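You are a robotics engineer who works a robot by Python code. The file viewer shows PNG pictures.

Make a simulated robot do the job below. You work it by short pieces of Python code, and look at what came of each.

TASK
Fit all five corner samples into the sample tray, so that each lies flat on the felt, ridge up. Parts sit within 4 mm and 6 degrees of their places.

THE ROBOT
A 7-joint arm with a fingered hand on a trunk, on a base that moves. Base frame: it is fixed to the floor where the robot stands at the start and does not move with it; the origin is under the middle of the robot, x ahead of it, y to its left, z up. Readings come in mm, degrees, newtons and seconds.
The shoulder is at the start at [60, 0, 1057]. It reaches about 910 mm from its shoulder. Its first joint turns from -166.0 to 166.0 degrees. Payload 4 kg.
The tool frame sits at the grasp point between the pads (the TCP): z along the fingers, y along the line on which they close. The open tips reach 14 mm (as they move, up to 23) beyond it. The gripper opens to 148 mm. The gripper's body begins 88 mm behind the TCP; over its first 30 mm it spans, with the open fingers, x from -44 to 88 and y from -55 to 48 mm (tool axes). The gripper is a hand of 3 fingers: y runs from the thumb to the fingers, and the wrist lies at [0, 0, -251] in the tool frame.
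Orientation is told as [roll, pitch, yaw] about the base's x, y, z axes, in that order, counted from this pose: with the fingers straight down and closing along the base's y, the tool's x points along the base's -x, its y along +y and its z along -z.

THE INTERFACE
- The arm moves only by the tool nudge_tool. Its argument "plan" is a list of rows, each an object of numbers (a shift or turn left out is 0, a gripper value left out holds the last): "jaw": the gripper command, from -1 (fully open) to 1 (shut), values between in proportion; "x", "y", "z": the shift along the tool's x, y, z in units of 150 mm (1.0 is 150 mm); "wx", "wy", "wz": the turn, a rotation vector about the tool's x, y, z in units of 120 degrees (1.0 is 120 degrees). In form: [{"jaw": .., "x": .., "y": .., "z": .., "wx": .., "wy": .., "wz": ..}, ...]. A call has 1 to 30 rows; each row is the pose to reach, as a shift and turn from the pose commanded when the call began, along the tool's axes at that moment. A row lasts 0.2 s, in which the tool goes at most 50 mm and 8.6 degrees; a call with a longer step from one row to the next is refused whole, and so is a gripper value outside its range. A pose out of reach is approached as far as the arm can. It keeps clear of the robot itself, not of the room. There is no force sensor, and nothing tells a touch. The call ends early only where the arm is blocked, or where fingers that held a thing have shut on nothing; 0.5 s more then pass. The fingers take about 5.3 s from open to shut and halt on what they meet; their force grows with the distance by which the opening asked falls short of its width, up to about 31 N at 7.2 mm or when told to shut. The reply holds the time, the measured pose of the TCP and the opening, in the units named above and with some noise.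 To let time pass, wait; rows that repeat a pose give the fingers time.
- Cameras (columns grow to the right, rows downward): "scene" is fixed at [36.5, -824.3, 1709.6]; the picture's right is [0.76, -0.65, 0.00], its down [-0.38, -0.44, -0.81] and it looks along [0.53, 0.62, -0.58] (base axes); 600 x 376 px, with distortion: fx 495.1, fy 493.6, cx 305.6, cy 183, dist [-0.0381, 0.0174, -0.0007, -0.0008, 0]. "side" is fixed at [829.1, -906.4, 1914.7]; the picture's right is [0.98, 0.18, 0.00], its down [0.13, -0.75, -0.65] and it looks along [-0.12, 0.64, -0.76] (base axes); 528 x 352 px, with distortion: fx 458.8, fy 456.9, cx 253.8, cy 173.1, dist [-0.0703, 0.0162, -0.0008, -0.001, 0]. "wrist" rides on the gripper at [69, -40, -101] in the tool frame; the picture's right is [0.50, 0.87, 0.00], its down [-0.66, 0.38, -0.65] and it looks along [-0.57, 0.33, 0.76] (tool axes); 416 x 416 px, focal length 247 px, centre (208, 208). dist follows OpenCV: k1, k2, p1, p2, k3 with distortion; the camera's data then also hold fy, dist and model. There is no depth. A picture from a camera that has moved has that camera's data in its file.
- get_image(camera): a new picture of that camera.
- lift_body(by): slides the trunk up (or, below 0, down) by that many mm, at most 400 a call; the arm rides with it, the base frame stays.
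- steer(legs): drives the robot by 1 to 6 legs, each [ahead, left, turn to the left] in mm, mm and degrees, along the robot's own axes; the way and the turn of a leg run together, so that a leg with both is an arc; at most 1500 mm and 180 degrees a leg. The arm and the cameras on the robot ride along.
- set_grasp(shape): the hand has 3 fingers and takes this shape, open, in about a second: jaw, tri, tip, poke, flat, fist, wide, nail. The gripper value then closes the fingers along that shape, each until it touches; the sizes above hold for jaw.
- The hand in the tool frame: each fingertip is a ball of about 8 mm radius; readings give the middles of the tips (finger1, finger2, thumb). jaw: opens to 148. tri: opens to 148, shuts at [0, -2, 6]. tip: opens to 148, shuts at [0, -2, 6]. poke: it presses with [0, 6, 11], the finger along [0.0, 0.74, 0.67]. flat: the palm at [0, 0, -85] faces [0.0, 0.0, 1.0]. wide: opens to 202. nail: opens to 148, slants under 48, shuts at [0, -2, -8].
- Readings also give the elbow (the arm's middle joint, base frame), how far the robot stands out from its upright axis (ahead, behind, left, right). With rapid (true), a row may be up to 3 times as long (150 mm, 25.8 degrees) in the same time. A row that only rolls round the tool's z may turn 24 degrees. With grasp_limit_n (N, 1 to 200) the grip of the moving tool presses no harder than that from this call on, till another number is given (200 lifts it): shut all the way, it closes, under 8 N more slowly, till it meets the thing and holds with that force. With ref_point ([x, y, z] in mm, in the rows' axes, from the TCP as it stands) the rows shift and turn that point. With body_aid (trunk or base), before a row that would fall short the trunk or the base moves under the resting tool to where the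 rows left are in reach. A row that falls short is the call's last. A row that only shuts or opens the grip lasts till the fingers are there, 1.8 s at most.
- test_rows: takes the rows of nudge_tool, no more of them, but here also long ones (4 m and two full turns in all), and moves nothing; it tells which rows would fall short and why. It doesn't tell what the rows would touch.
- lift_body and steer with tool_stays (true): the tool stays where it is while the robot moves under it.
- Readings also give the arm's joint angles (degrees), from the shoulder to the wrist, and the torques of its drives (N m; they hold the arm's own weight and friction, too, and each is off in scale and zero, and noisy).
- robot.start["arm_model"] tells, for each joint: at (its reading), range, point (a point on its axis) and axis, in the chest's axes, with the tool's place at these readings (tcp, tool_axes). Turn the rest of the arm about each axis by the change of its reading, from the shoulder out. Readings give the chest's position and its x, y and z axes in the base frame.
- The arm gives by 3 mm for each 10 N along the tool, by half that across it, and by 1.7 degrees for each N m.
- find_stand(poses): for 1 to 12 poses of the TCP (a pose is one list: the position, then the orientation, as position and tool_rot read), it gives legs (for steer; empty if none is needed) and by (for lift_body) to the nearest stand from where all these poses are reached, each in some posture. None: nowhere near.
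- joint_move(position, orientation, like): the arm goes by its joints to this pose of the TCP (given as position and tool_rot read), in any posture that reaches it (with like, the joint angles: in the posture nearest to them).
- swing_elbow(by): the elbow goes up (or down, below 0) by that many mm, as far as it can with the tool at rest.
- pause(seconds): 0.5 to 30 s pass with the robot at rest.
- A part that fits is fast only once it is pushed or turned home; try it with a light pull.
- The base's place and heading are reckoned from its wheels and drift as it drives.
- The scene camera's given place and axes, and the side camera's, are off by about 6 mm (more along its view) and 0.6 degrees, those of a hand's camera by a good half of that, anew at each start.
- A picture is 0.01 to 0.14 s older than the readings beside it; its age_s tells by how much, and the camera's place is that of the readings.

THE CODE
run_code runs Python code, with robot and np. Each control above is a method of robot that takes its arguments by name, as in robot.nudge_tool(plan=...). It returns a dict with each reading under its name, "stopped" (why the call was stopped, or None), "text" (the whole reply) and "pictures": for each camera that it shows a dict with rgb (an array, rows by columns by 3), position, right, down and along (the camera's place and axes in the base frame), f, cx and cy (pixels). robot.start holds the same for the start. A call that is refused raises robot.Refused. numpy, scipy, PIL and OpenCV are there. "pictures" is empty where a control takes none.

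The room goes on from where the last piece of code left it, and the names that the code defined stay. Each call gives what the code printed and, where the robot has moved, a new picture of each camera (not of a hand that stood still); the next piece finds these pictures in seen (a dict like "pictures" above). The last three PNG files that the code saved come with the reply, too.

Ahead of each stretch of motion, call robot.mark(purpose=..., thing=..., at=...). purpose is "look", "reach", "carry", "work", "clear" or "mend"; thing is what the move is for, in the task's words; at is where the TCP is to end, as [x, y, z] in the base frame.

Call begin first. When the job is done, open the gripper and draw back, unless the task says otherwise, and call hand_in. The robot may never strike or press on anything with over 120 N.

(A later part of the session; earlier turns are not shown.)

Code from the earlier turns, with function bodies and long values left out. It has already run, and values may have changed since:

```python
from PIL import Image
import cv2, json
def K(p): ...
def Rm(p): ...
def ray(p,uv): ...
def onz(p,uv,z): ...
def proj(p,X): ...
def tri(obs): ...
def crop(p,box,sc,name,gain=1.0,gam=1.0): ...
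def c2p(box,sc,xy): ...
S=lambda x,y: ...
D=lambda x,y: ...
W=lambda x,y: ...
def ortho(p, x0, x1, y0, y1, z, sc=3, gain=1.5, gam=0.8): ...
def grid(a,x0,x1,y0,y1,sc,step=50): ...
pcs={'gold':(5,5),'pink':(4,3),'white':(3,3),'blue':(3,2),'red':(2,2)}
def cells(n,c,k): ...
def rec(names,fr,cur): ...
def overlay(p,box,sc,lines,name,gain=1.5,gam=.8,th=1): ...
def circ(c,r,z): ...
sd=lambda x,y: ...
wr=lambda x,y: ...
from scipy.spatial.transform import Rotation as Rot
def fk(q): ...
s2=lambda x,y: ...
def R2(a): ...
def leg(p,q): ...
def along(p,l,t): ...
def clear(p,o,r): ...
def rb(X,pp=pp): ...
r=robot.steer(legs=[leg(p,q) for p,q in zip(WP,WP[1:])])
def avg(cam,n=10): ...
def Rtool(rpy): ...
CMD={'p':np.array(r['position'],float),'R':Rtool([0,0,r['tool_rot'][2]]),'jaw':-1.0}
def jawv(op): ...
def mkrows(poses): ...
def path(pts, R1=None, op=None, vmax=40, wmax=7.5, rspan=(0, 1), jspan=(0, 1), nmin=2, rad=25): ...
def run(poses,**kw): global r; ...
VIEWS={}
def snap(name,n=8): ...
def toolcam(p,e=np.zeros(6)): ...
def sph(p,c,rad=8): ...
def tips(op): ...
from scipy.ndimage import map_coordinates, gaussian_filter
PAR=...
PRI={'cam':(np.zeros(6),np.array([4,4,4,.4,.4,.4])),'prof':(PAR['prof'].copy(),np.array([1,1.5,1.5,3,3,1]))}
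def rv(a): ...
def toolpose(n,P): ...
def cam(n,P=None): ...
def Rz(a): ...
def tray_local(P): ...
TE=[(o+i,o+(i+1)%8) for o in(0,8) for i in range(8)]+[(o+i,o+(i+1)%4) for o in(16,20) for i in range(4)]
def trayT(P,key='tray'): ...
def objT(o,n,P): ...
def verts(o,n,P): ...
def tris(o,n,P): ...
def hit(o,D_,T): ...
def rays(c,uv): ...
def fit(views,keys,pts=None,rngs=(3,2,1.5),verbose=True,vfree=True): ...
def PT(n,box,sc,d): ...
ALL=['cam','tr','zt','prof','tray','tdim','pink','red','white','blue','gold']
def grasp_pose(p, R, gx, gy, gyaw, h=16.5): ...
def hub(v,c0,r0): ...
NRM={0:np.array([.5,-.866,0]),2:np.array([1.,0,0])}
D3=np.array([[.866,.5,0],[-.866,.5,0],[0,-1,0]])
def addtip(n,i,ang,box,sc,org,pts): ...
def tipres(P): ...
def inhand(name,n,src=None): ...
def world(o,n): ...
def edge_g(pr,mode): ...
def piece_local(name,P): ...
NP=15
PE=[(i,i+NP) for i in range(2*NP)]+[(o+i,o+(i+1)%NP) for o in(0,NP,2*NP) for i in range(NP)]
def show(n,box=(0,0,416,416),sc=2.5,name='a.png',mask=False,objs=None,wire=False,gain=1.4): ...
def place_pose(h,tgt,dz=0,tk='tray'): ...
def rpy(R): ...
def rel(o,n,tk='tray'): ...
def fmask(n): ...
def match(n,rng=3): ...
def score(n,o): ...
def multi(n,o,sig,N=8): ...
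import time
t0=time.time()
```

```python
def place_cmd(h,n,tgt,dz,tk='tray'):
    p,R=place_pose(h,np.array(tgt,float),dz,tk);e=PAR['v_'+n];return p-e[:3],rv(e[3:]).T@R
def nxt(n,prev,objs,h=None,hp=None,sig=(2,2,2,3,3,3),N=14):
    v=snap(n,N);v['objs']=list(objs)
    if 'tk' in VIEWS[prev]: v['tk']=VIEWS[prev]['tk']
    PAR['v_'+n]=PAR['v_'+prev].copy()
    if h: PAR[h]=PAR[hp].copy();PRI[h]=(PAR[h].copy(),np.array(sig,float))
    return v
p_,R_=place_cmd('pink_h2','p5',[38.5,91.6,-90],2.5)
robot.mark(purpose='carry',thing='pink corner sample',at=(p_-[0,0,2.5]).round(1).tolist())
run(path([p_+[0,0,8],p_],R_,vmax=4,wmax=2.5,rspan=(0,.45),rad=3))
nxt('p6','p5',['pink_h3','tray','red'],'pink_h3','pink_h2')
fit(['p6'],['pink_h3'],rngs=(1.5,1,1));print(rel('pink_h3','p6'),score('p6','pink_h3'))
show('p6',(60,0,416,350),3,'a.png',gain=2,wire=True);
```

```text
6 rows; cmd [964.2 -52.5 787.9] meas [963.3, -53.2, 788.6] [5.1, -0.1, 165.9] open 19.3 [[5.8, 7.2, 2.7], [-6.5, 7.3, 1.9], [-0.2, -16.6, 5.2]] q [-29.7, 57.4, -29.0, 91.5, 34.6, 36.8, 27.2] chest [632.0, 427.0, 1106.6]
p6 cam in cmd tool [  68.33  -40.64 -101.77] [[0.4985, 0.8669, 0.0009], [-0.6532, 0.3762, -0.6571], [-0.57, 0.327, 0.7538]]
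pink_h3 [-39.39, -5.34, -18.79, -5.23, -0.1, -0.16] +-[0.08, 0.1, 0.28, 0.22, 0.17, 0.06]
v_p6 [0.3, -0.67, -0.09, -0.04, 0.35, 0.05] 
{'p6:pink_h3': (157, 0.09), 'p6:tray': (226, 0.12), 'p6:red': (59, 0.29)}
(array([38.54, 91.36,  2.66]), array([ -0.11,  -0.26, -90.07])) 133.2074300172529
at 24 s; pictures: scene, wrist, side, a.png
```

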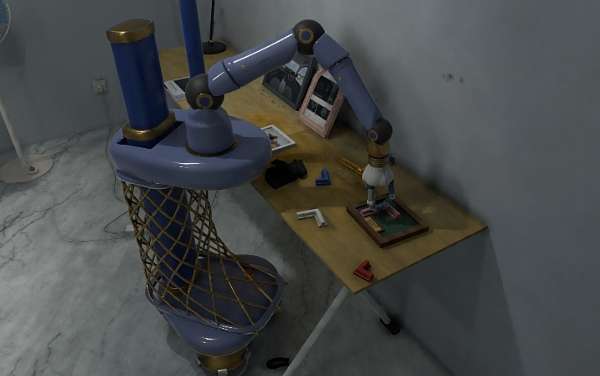

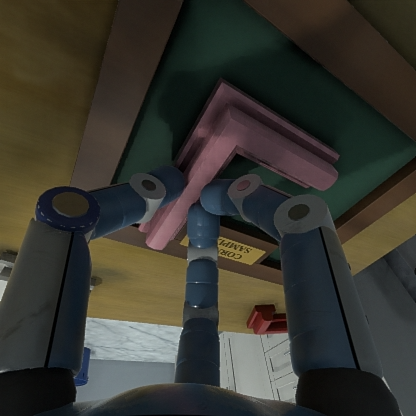

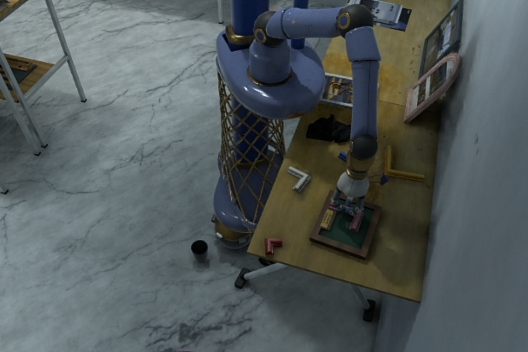

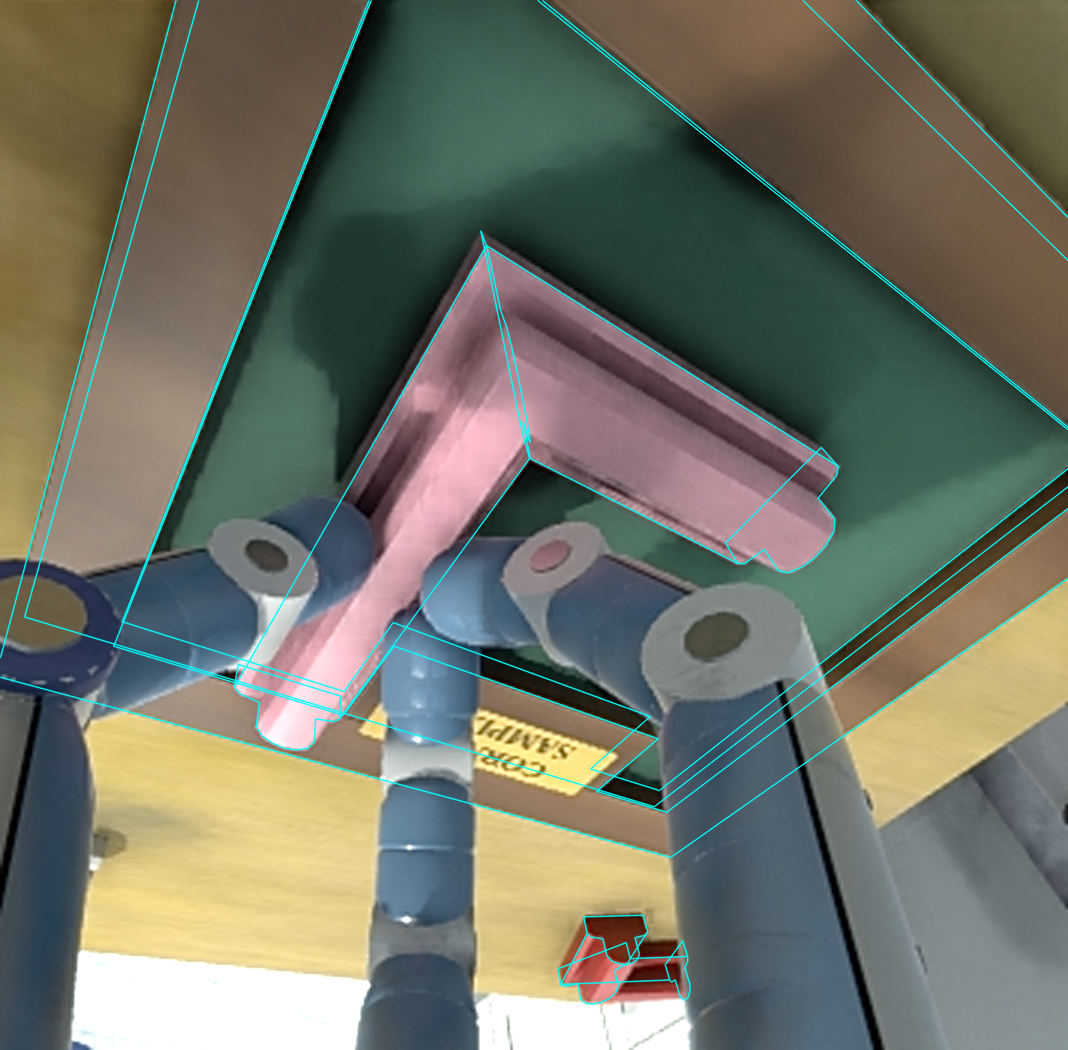

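```python
p_,R_=place_cmd('pink_h3','p6',[39.5,90.4,-90],-0.2)
robot.mark(purpose='carry',thing='pink corner sample',at=p_.round(1).tolist())
ps=path([p_],R_,vmax=4);ps+=[(p_,R_,CMD['jaw']),(p_,R_,jawv(34))]
run(ps)
nxt('p7','p6',['pink_t','tray','red']);PAR['pink_t']=np.array([39.5,90.4,-90]);PRI['pink_t']=(PAR['pink_t'].copy(),np.array([3,3,3.]))
fit(['p7'],['pink_t'],rngs=(2,1.5,1));print(score('p7','pink_t'));multi('p7','pink_t',np.array([.6,.6,.5]))
show('p7',(60,0,416,350),3,'a.png',gain=2,wire=True);
```

```text
5 rows; cmd [962.9 -53.2 784.9] meas [960.4, -53.0, 785.8] [5.4, 0.3, 165.9] open 33.9 [[23.1, 13.5, 5.7], [-21.7, 13.2, 6.8], [-0.6, -25.1, 5.6]] q [-29.2, 57.4, -28.5, 92.0, 35.0, 35.7, 26.5] chest [631.9, 427.1, 1106.6]
p7 cam in cmd tool [  66.7   -40.77 -102.82] [[0.4969, 0.8678, -0.0027], [-0.6564, 0.3738, -0.6553], [-0.5676, 0.3274, 0.7554]]
pink_t [39.75, 90.43, -90.21] +-[0.08, 0.07, 0.07]
v_p7 [0.08, -1.01, 0.36, -0.19, 0.22, -0.06] 
{'p7:pink_t': (156, 0.16), 'p7:tray': (244, 0.12), 'p7:red': (71, 0.21)}
109.44587198191275
109 [ 39.75  90.43 -90.21]
109 [ 39.75  90.43 -90.21]
109 [ 39.75  90.43 -90.21]
109 [ 39.75  90.43 -90.21]
at 26 s; pictures: scene, wrist, side, a.png
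```

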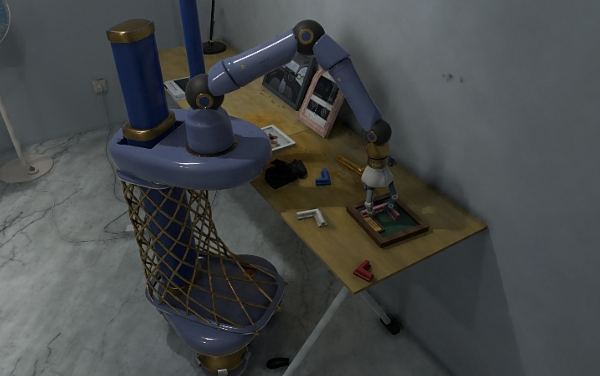

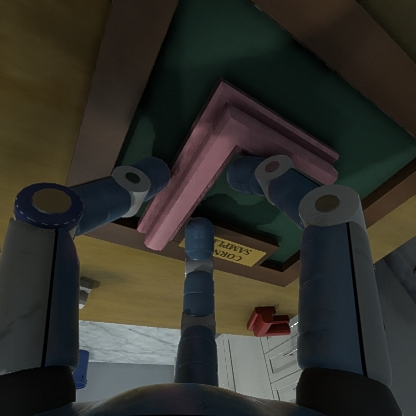

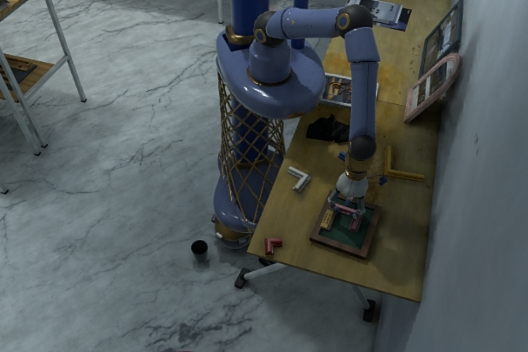

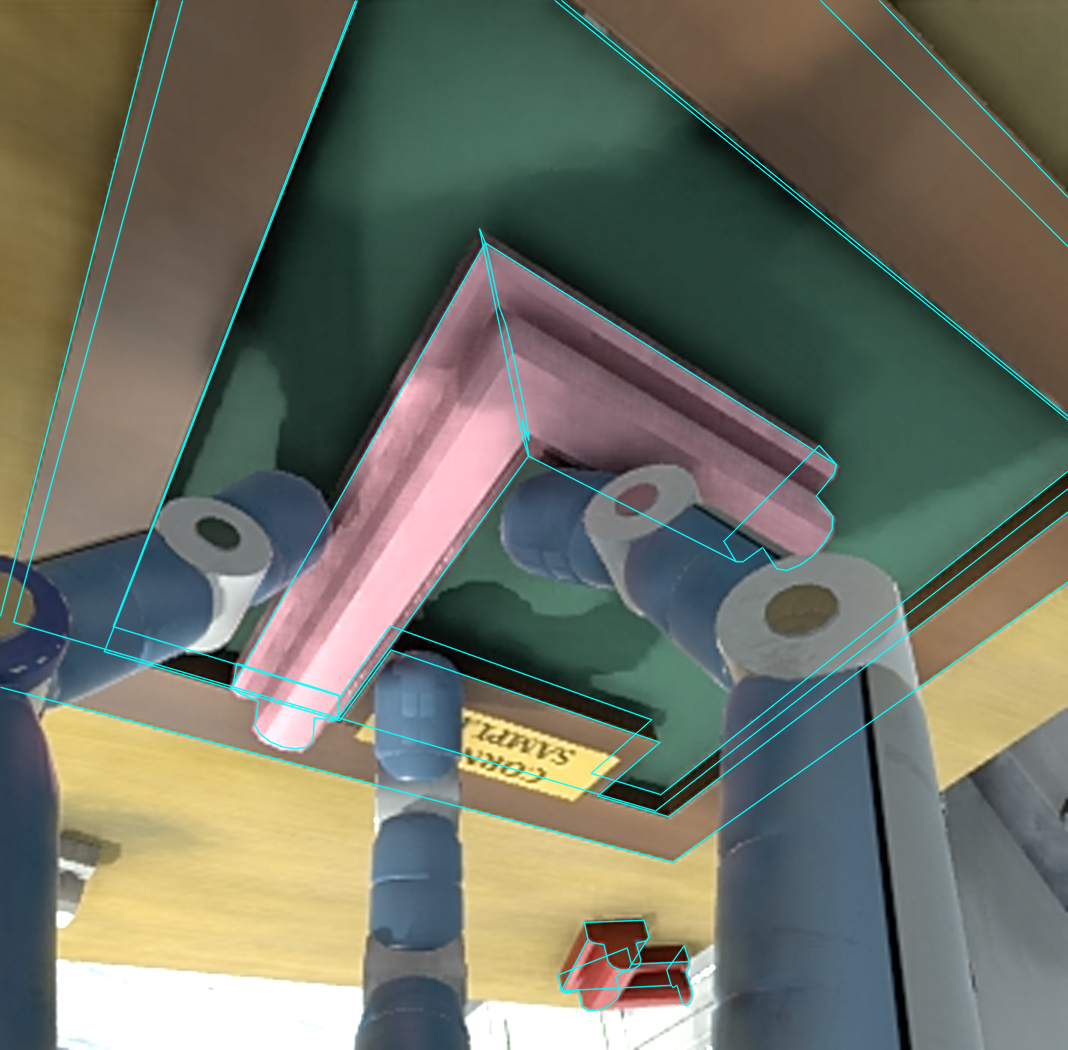

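```python
gp,gR=grasp_pose(*objT('red',None,PAR),2.3,2.3,135,h=11)
ps=path([CMD['p']+[0,0,45],gp+[0,0,52],gp+[0,0,18]],gR,op=34,vmax=32,rspan=(.1,.92),rad=22)
print(len(ps),robot.test_rows(plan=mkrows(ps))['text'])
robot.mark(purpose='reach',thing='red corner sample',at=gp.round(1).tolist())
run(ps);nxt('r1','p2',['red','tray','white','pink_t'])
fit(['r1'],[],rngs=(5,3,2,1.5))
show('r1',wire=True,gain=1.8);
```

```text
19 every row is in reach
fingertips at the last pose, as now bent (base frame): [[725.0, -207.0, 785.0], [750.0, -170.0, 785.0], [769.0, -210.0, 785.0]]
19 rows; cmd [ 750.5 -195.4  789.8] meas [748.5, -196.9, 790.3] [0.2, 0.0, 55.4] open 33.6 [[21.5, 13.3, 6.5], [-22.8, 11.8, 5.9], [-0.6, -25.1, 5.6]] q [-6.5, 72.6, -48.3, 70.9, 55.2, 59.9, 104.4] chest [631.9, 427.1, 1107.6]
r1 cam in cmd tool [  70.84  -37.28 -101.4 ] [[0.4962, 0.8682, -0.003], [-0.6572, 0.3734, -0.6547], [-0.5673, 0.3269, 0.7559]]
v_r1 [1.63, -1.39, -0.04, 0.13, 0.08, 0.19] 
{'r1:red': (103, 0.31), 'r1:tray': (34, 0.16), 'r1:white': (23, 0.36)}
at 30 s; pictures: scene, wrist, side, a.png
```

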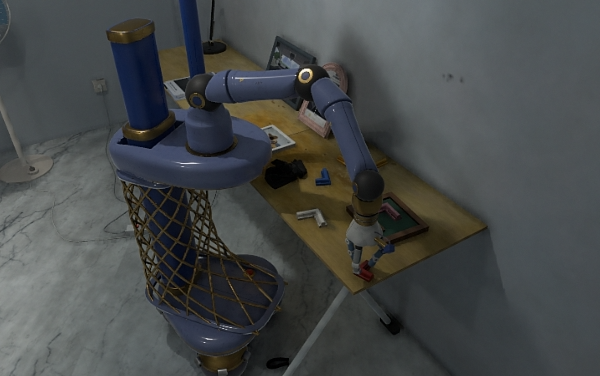

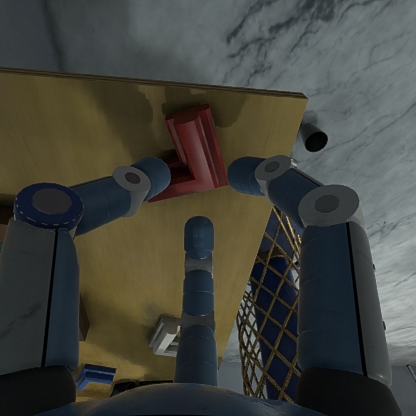

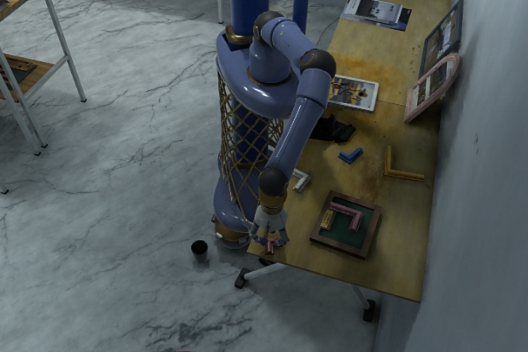

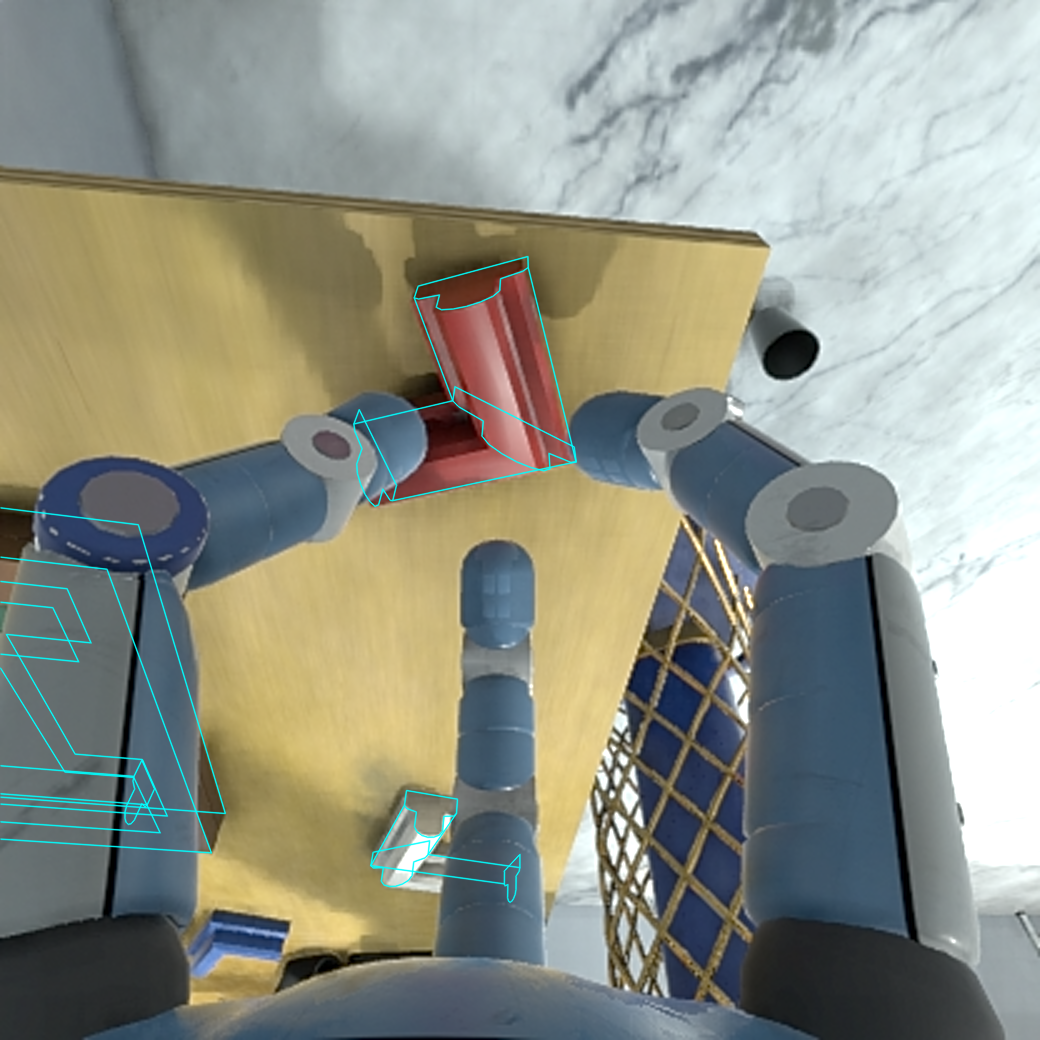

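```python
PAR['pex']=np.array([0.,0.]);PRI['pex']=(np.zeros(2),np.array([1.,1.]))
def piece_local(name,P):
    a,h1,b,h3,h5,pt=P['prof'];n,m=pcs[name];k=h5-h3;ex,ins=P['pex']
    pr=[(a-ins,0),(a,h1),(a-1.2,h1+1.4),(b,h1+2.3),(b,h3),(b*.8,h3+k*.55),(b*.42,h3+k*.88),(0,h5)];pr=pr+[(-x,z) for x,z in pr[-2::-1]]
    return np.array([[(n-1)*pt+a+ex,x,z] for x,z in pr]+[[x,x,z] for x,z in pr]+[[x,(m-1)*pt+a+ex,z] for x,z in pr])
VIEWS['r1']['objs']=['red','tray','white','blue']
t0=time.time()
GV=['s','p1','p2','p4','p5','p6','p7','r1'];GK=['cam','tr','zt','prof','pex','tray','tdim','pink','red','white','blue','pink_h','pink_h2','pink_h3','pink_t']
fit(GV,GK,rngs=(1.5,1,1));print(time.time()-t0,r['elbow'])
show('r1',(135,90,245,210),8,wire=True,gain=1.8);
```

```text
cam [4.06, 3.24, -2.13, -0.01, -0.24, 0.1] +-[0.23, 0.21, 0.46, 0.06, 0.07, 0.07]
tr [8.91, 5.99] +-[0.18, 0.51]
zt [754.74] +-[0.49]
prof [12.63, 7.14, 6.67, 16.03, 19.76, 25.99] +-[0.03, 0.11, 0.03, 0.11, 0.12, 0.1]
pex [-0.4, 0.15] +-[0.17, 0.06]
tray [924.28, 0.84, -104.13] +-[0.37, 0.36, 0.1]
tdim [155.85, 129.59, 19.51, 18.79, 11.34, 52.61, 129.56, 25.73] +-[0.29, 0.23, 0.05, 0.1, 0.11, 0.29, 0.27, 0.1]
pink [756.81, -24.94, -92.56] +-[0.33, 0.35, 0.11]
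red [747.65, -192.98, -79.43] +-[0.38, 0.42, 0.16]
white [830.11, 70.94, 155.41] +-[0.4, 0.39, 0.14]
blue [967.08, 175.64, 55.92] +-[0.78, 0.75, 0.76]
pink_h [-39.38, -4.91, -18.01, -0.09, -0.06, 0.7] +-[0.19, 0.17, 0.51, 0.25, 0.17, 0.1]
pink_h2 [-39.36, -5.33, -19.14, -5.01, -0.08, -0.12] +-[0.19, 0.18, 0.52, 0.24, 0.19, 0.1]
pink_h3 [-39.4, -5.39, -19.02, -5.08, -0.06, -0.13] +-[0.19, 0.18, 0.52, 0.24, 0.19, 0.1]
pink_t [39.61, 90.24, -90.16] +-[0.11, 0.18, 0.07]
v_s [0.09, -0.37, -0.13, -0.02, 0.09, 0.0] 
v_p1 [-0.25, 0.33, -0.41, 0.01, 0.13, -0.02] 
v_p2 [-0.94, 0.75, 0.08, 0.15, 0.15, 0.13] 
v_p4 [0.0, 0.89, 0.83, 0.14, 0.08, -0.17] 
v_p5 [0.15, -0.23, -0.39, -0.15, -0.0, 0.03] 
v_p6 [-0.04, -0.3, -0.16, -0.03, 0.26, -0.02] 
v_p7 [-0.29, -0.69, 0.26, -0.18, 0.14, -0.1] 
v_r1 [1.43, -0.59, -0.07, 0.08, 0.04, 0.11] 
{'s:tray': (158, 0.11), 's:red': (10, 0.14), 's:white': (30, 0.17), 's:blue': (26, 0.15), 'p1:tray': (162, 0.09), 'p1:pink': (157, 0.06), 'p1:red': (74, 0.12), 'p1:white': (109, 0.06), 'p2:pink': (168, 0.07), 'p2:red': (111, 0.14), 'p2:tray': (105, 0.12), 'p2:white': (81, 0.05), 'p4:pink_h': (165, 0.07), 'p4:red': (123, 0.14), 'p4:tray': (80, 0.12), 'p4:white': (62, 0.08), 'p5:pink_h2': (150, 0.08), 'p5:tray': (214, 0.1), 'p5:red': (56, 0.14), 'p6:pink_h3': (156, 0.09), 'p6:tray': (225, 0.1), 'p6:red': (58, 0.21), 'p7:pink_t': (156, 0.11), 'p7:tray': (242, 0.1), 'p7:red': (70, 0.15), 'r1:red': (92, 0.24), 'r1:tray': (34, 0.18), 'r1:white': (23, 0.25), 'r1:blue': (17, 0.12)}
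16.114097833633423 [822.0, 86.1, 1187.8]
at 30 s; pictures: a.png
```

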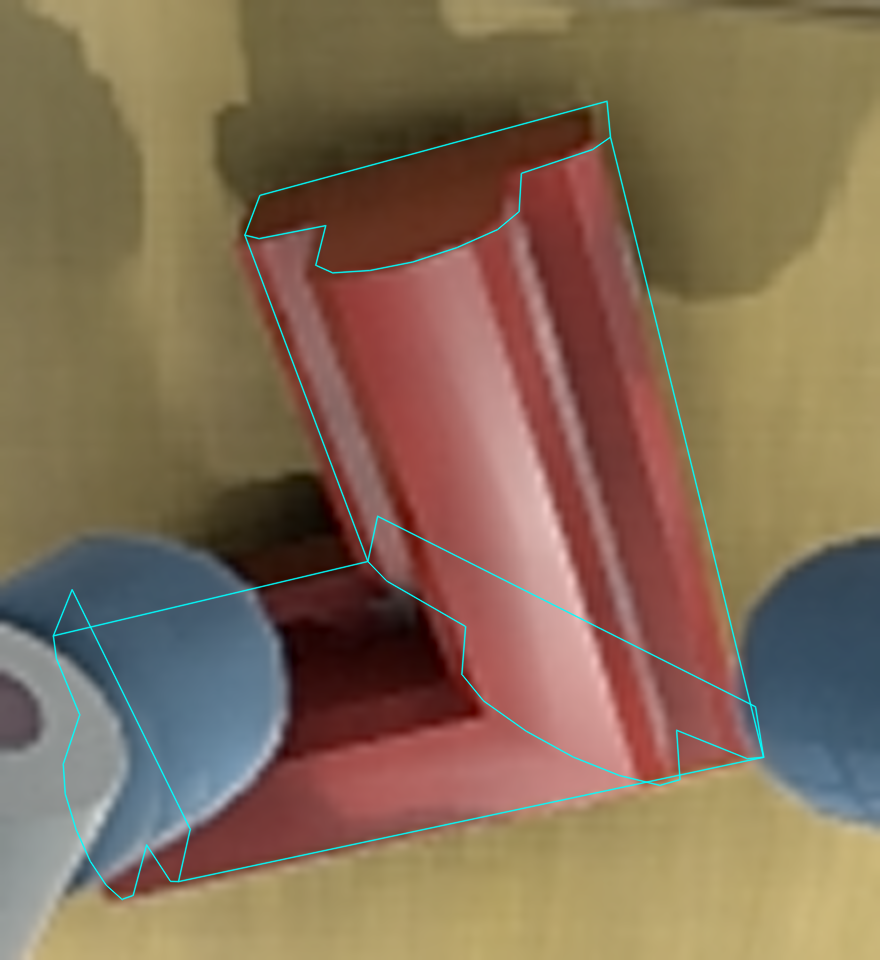

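```python
fit(['r1'],[],PT('r1',(135,90),8,{'red':{14:(593,107),13:(599,146),1:(234,243),28:(753,760),37:(122,903),16:(360,566)}}))
fit(['r1'],[],rngs=(1,1));show('r1',(135,90,245,210),8,'b.png',wire=True,gain=1.8)
gp,gR=grasp_pose(*objT('red',None,PAR),2.3,2.3,135,h=11.2);gp=gp-PAR['v_r1'][:3]
robot.mark(purpose='reach',thing='red corner sample',at=gp.round(1).tolist())
ps=path([gp],gR,op=31,vmax=10);ps+=[(gp,gR,jawv(6))]
run(ps,grasp_limit_n=12);print(r['joint torques'])
nxt('r2','r1',['red_h','tray','white','blue']);inhand('red_h','r2')
fit(['r2'],['red_h'],rngs=(3,2,1.5,1));print(world('red_h','r2'))
show('r2',(120,90,280,250),6,wire=True,gain=1.8);
```

```text
v_r1 [1.22, -1.26, -0.32, 0.0, 0.12, -0.46] 
5.610078835135133
v_r1 [0.97, -0.7, -0.12, 0.09, 0.03, 0.01] 
{'r1:red': (100, 0.44), 'r1:tray': (34, 0.16), 'r1:white': (18, 0.51), 'r1:blue': (14, 0.05)}
5 rows; cmd [ 749.4 -194.1  772.1] meas [747.1, -194.5, 774.1] [0.1, 0.0, 55.4] open 18.8 [[14.8, 8.7, 5.5], [-15.7, 8.8, 6.5], [0.5, -17.7, 6.5]] q [-6.7, 74.7, -48.7, 70.9, 57.5, 58.9, 103.2] chest [631.8, 427.1, 1107.2]
[-0.3, -18.4, -5.31, -2.77, 0.02, -0.06, 0.09]
r2 cam in cmd tool [  68.7   -36.12 -101.14] [[0.4974, 0.8675, -0.0021], [-0.6568, 0.375, -0.6542], [-0.5668, 0.3268, 0.7563]]
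red_h [0.25, 4.19, -17.16, -0.12, -0.76, -136.11] +-[0.38, 0.25, 0.41, 0.63, 0.88, 0.3]
v_r2 [1.23, -0.4, -0.06, -0.02, 0.02, -0.35] 
{'r2:red_h': (80, 0.17), 'r2:tray': (6, 0.41), 'r2:white': (32, 0.15), 'r2:blue': (3, 0.11)}
(array([ 747.28, -191.93,  754.84]), array([  0.59,   0.45, -80.89]))
at 32 s; pictures: scene, wrist, side, b.png, a.png
```

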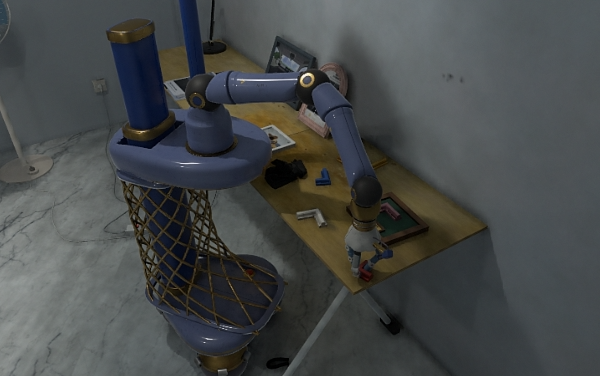

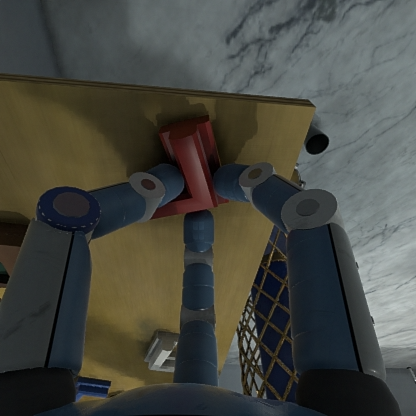

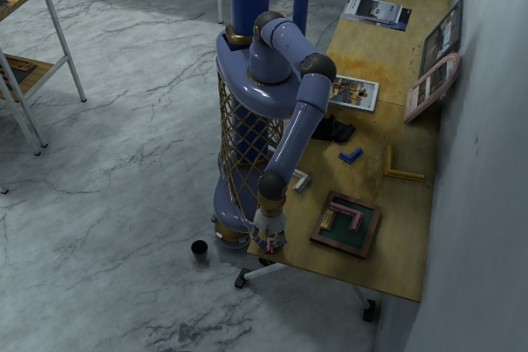

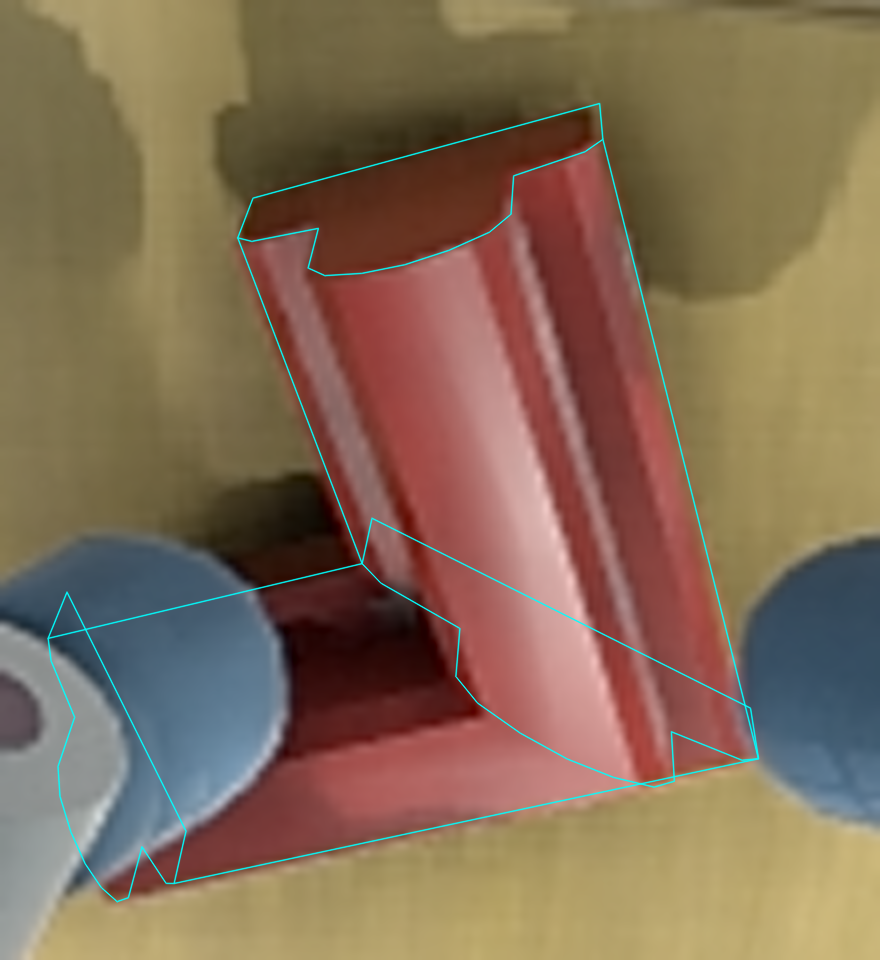

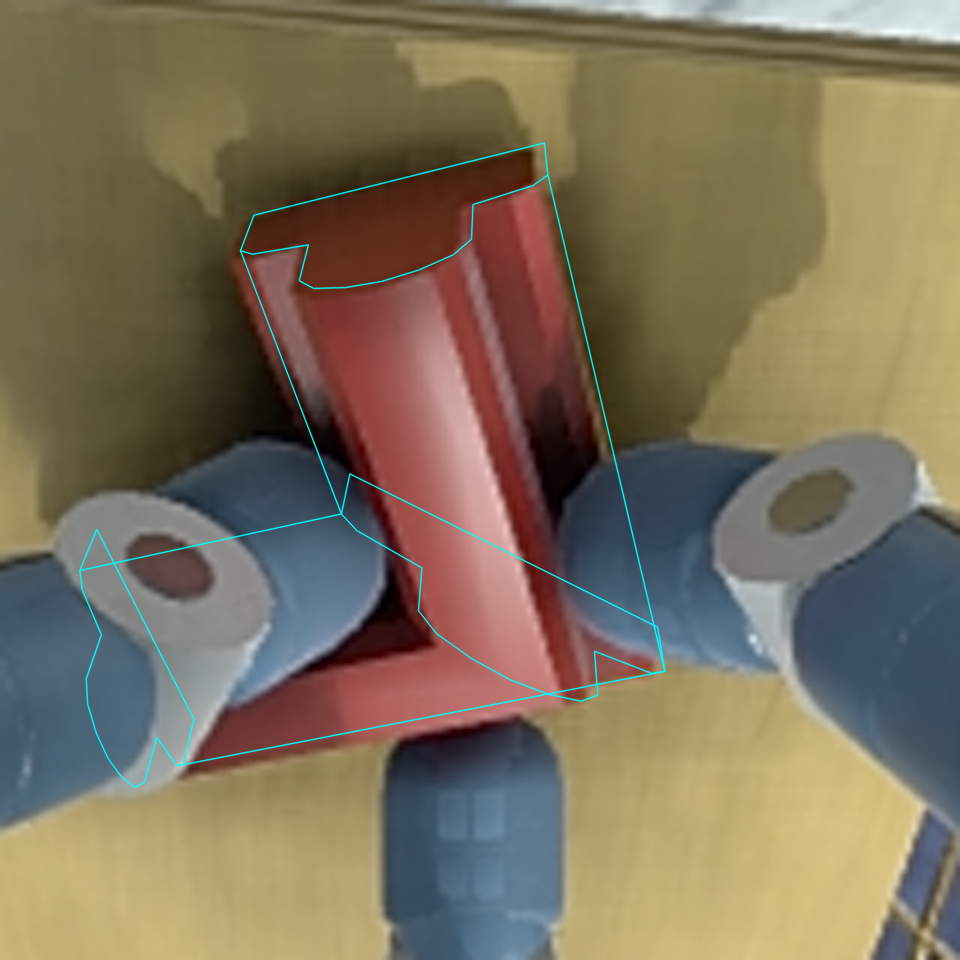

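```python
fit(['r2'],['red_h'],PT('r2',(120,90),6,{'red_h':{14:(531,149),13:(538,184),1:(232,261),28:(655,673),11:(465,208),3:(299,252)}}),vfree=False)
PAR['red_h']=np.array([0,3.4,-17.2,0,0,-136.])
PAR['v_x']=np.array([.5,-.5,0,0,0,0])
p_,R_=place_cmd('red_h','x',[146,89.5,90],14);print(p_,rpy(R_))
ps=path([CMD['p']+[0,0,48],p_+[0,0,24],p_],R_,vmax=26,rspan=(.1,.9))
print(len(ps),robot.test_rows(plan=mkrows(ps))['text'])
robot.mark(purpose='carry',thing='red corner sample',at=(p_-[0,0,14]).round(1).tolist())
run(ps);nxt('r3','p6',['red_h2','tray','pink_t','white'],'red_h2','red_h')
fit(['r3'],['red_h2'],rngs=(3,2,1.5,1));print(rel('red_h2','r3'),r['elbow'])
show('r3',(40,0,400,340),3,wire=True,gain=2);crop(VIEWS['r3'],(130,100,250,230),8,'b.png',2.2,.7);
```

```text
red_h [1.37, 3.73, -17.41, -1.17, -1.64, -136.16] +-[0.58, 0.47, 1.01, 1.26, 1.51, 0.5]
0.7899948495117469
[ 977.80040441 -160.29631814  797.27713715] [  0.     0.   121.87]
14 every row is in reach
fingertips at the last pose, as now bent (base frame): [[976.0, -178.0, 792.0], [960.0, -152.0, 792.0], [991.0, -151.0, 792.0]]
14 rows; cmd [ 977.8 -160.3  797.3] meas [976.2, -160.4, 798.6] [-0.1, 0.1, 121.7] open 18.8 [[14.8, 8.7, 5.5], [-15.7, 8.8, 6.5], [0.5, -17.7, 6.5]] q [-19.3, 75.0, -39.9, 53.3, 43.7, 63.9, 70.4] chest [631.9, 427.1, 1107.0]
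r3 cam in cmd tool [  65.47  -38.07 -102.82] [[0.4978, 0.8673, 0.0001], [-0.6564, 0.3768, -0.6536], [-0.5669, 0.3253, 0.7569]]
red_h2 [1.44, 3.77, -17.91, -1.65, -3.58, -136.38] +-[0.31, 0.22, 0.37, 0.65, 0.89, 0.27]
v_r3 [-0.23, -0.4, -0.4, -0.02, 0.16, -0.04] 
{'r3:red_h2': (90, 0.24), 'r3:tray': (254, 0.21), 'r3:pink_t': (76, 0.25), 'r3:white': (107, 0.19)}
(array([145.37,  87.43,  12.9 ]), array([ 3.6 ,  1.6 , 89.63])) [888.9, 127.2, 1168.4]
at 35 s; pictures: scene, wrist, side, a.png, b.png
```

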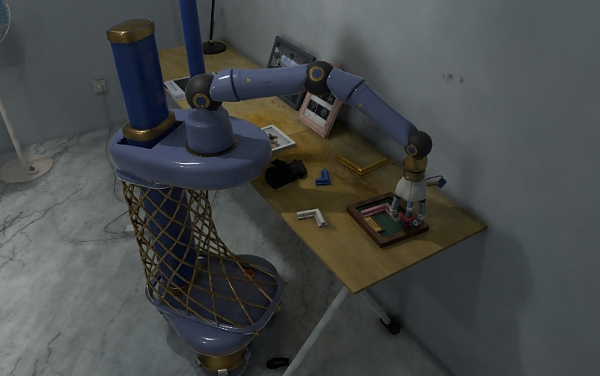

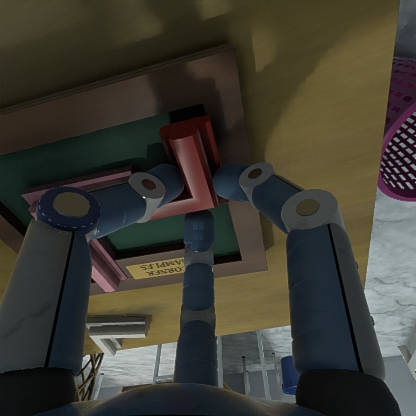

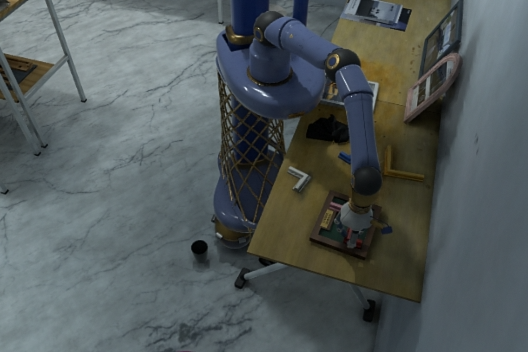

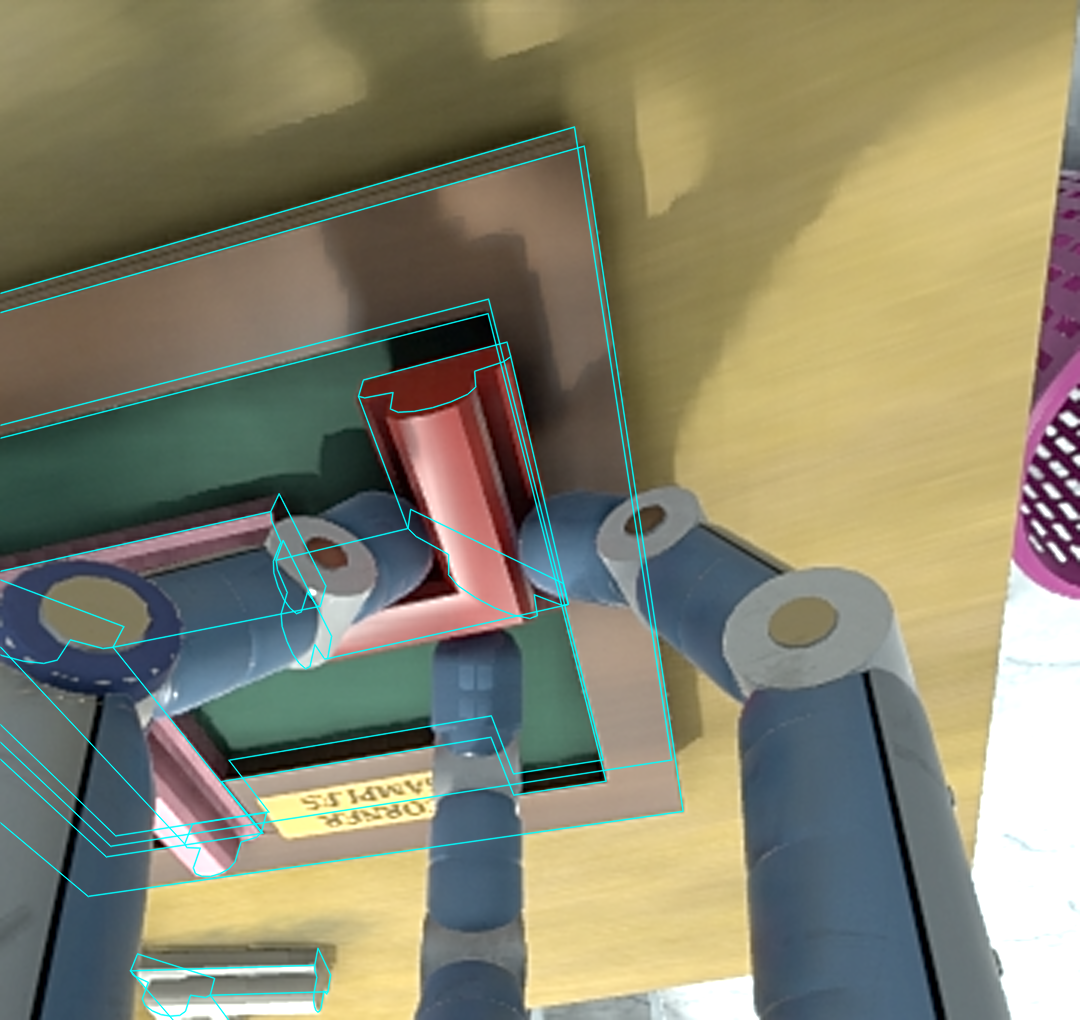

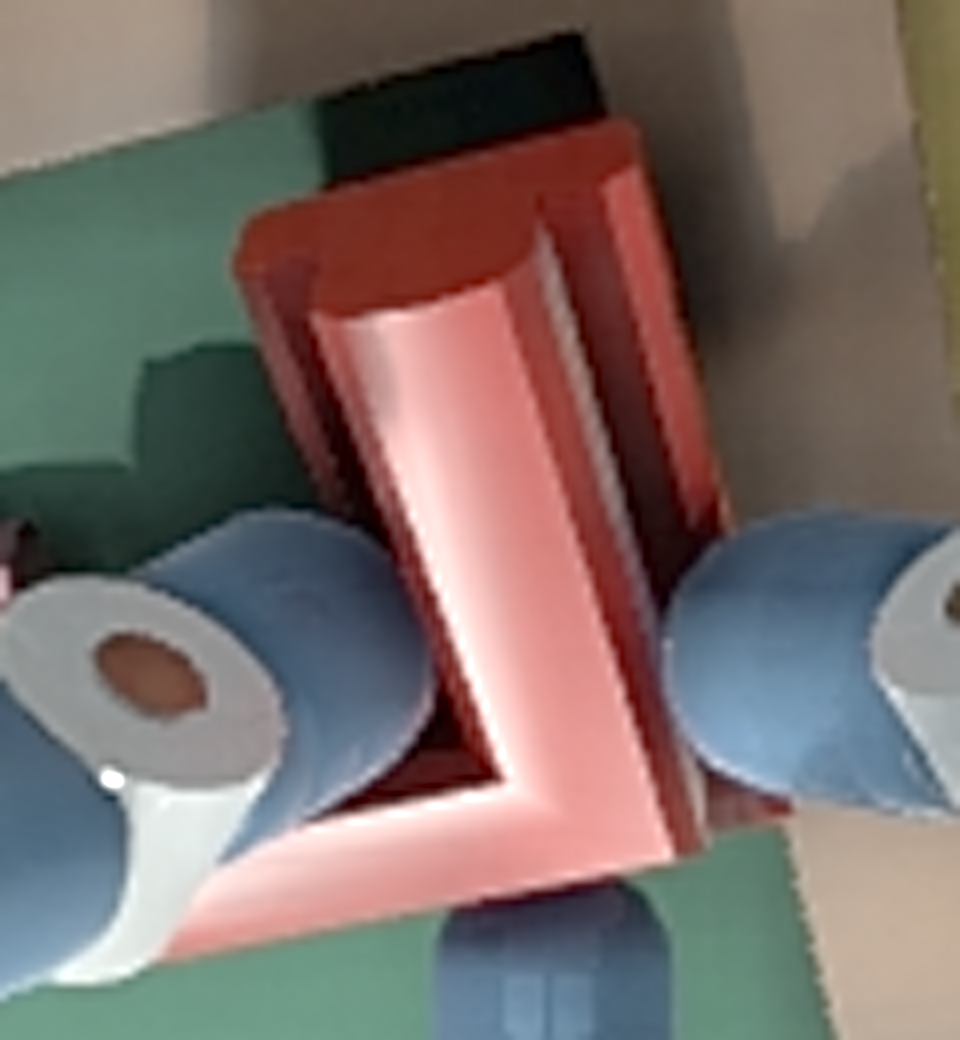

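```python
PAR['red_h2']=np.array([0.6,3.6,-17.3,0,0,-136.]);PRI['red_h2']=(PAR['red_h2'].copy(),np.array([3,3,.2,.15,.15,3]))
fit(['r3'],['red_h2'],PT('r3',(130,100),8,{'red_h2':{13:(640,158),1:(231,266),28:(795,818)}}),vfree=False)
def endface(n,o,end=0,sc=30):
    p,R=objT(o,n,PAR);V=piece_local(o.split('_')[0],PAR);s_,z=np.meshgrid(np.arange(-16,16,1/sc),np.arange(24,-4,-1/sc))
    X=np.c_[np.full(s_.size,V[0,0]),s_.ravel(),z.ravel()] if end==0 else np.c_[s_.ravel(),np.full(s_.size,V[-1,1]),z.ravel()]
    uv=proj(cam(n),X@R.T+p).astype(np.float32);a=cv2.remap(VIEWS[n]['f32'].astype(np.float32),uv[:,0].reshape(z.shape),uv[:,1].reshape(z.shape),cv2.INTER_CUBIC)
    a=np.ascontiguousarray((255*np.clip(a*2.2/255,0,1)**.7).astype(np.uint8))
    cv2.polylines(a,[np.int32(np.c_[(V[:NP,1]+16)*sc,(24-V[:NP,2])*sc])],True,(0,255,255),1);return a
Image.fromarray(endface('r3','red_h2')).save('a.png');Image.fromarray(endface('p4','white',1)).save('b.png')
show('r3',(130,100,250,230),8,'c.png',wire=True,gain=2);
```

```text
red_h2 [0.84, 3.91, -17.3, -0.01, -0.01, -136.01] +-[0.27, 0.27, 0.2, 0.15, 0.15, 0.48]
0.8020410015745126
at 35 s; pictures: a.png, b.png, c.png
```

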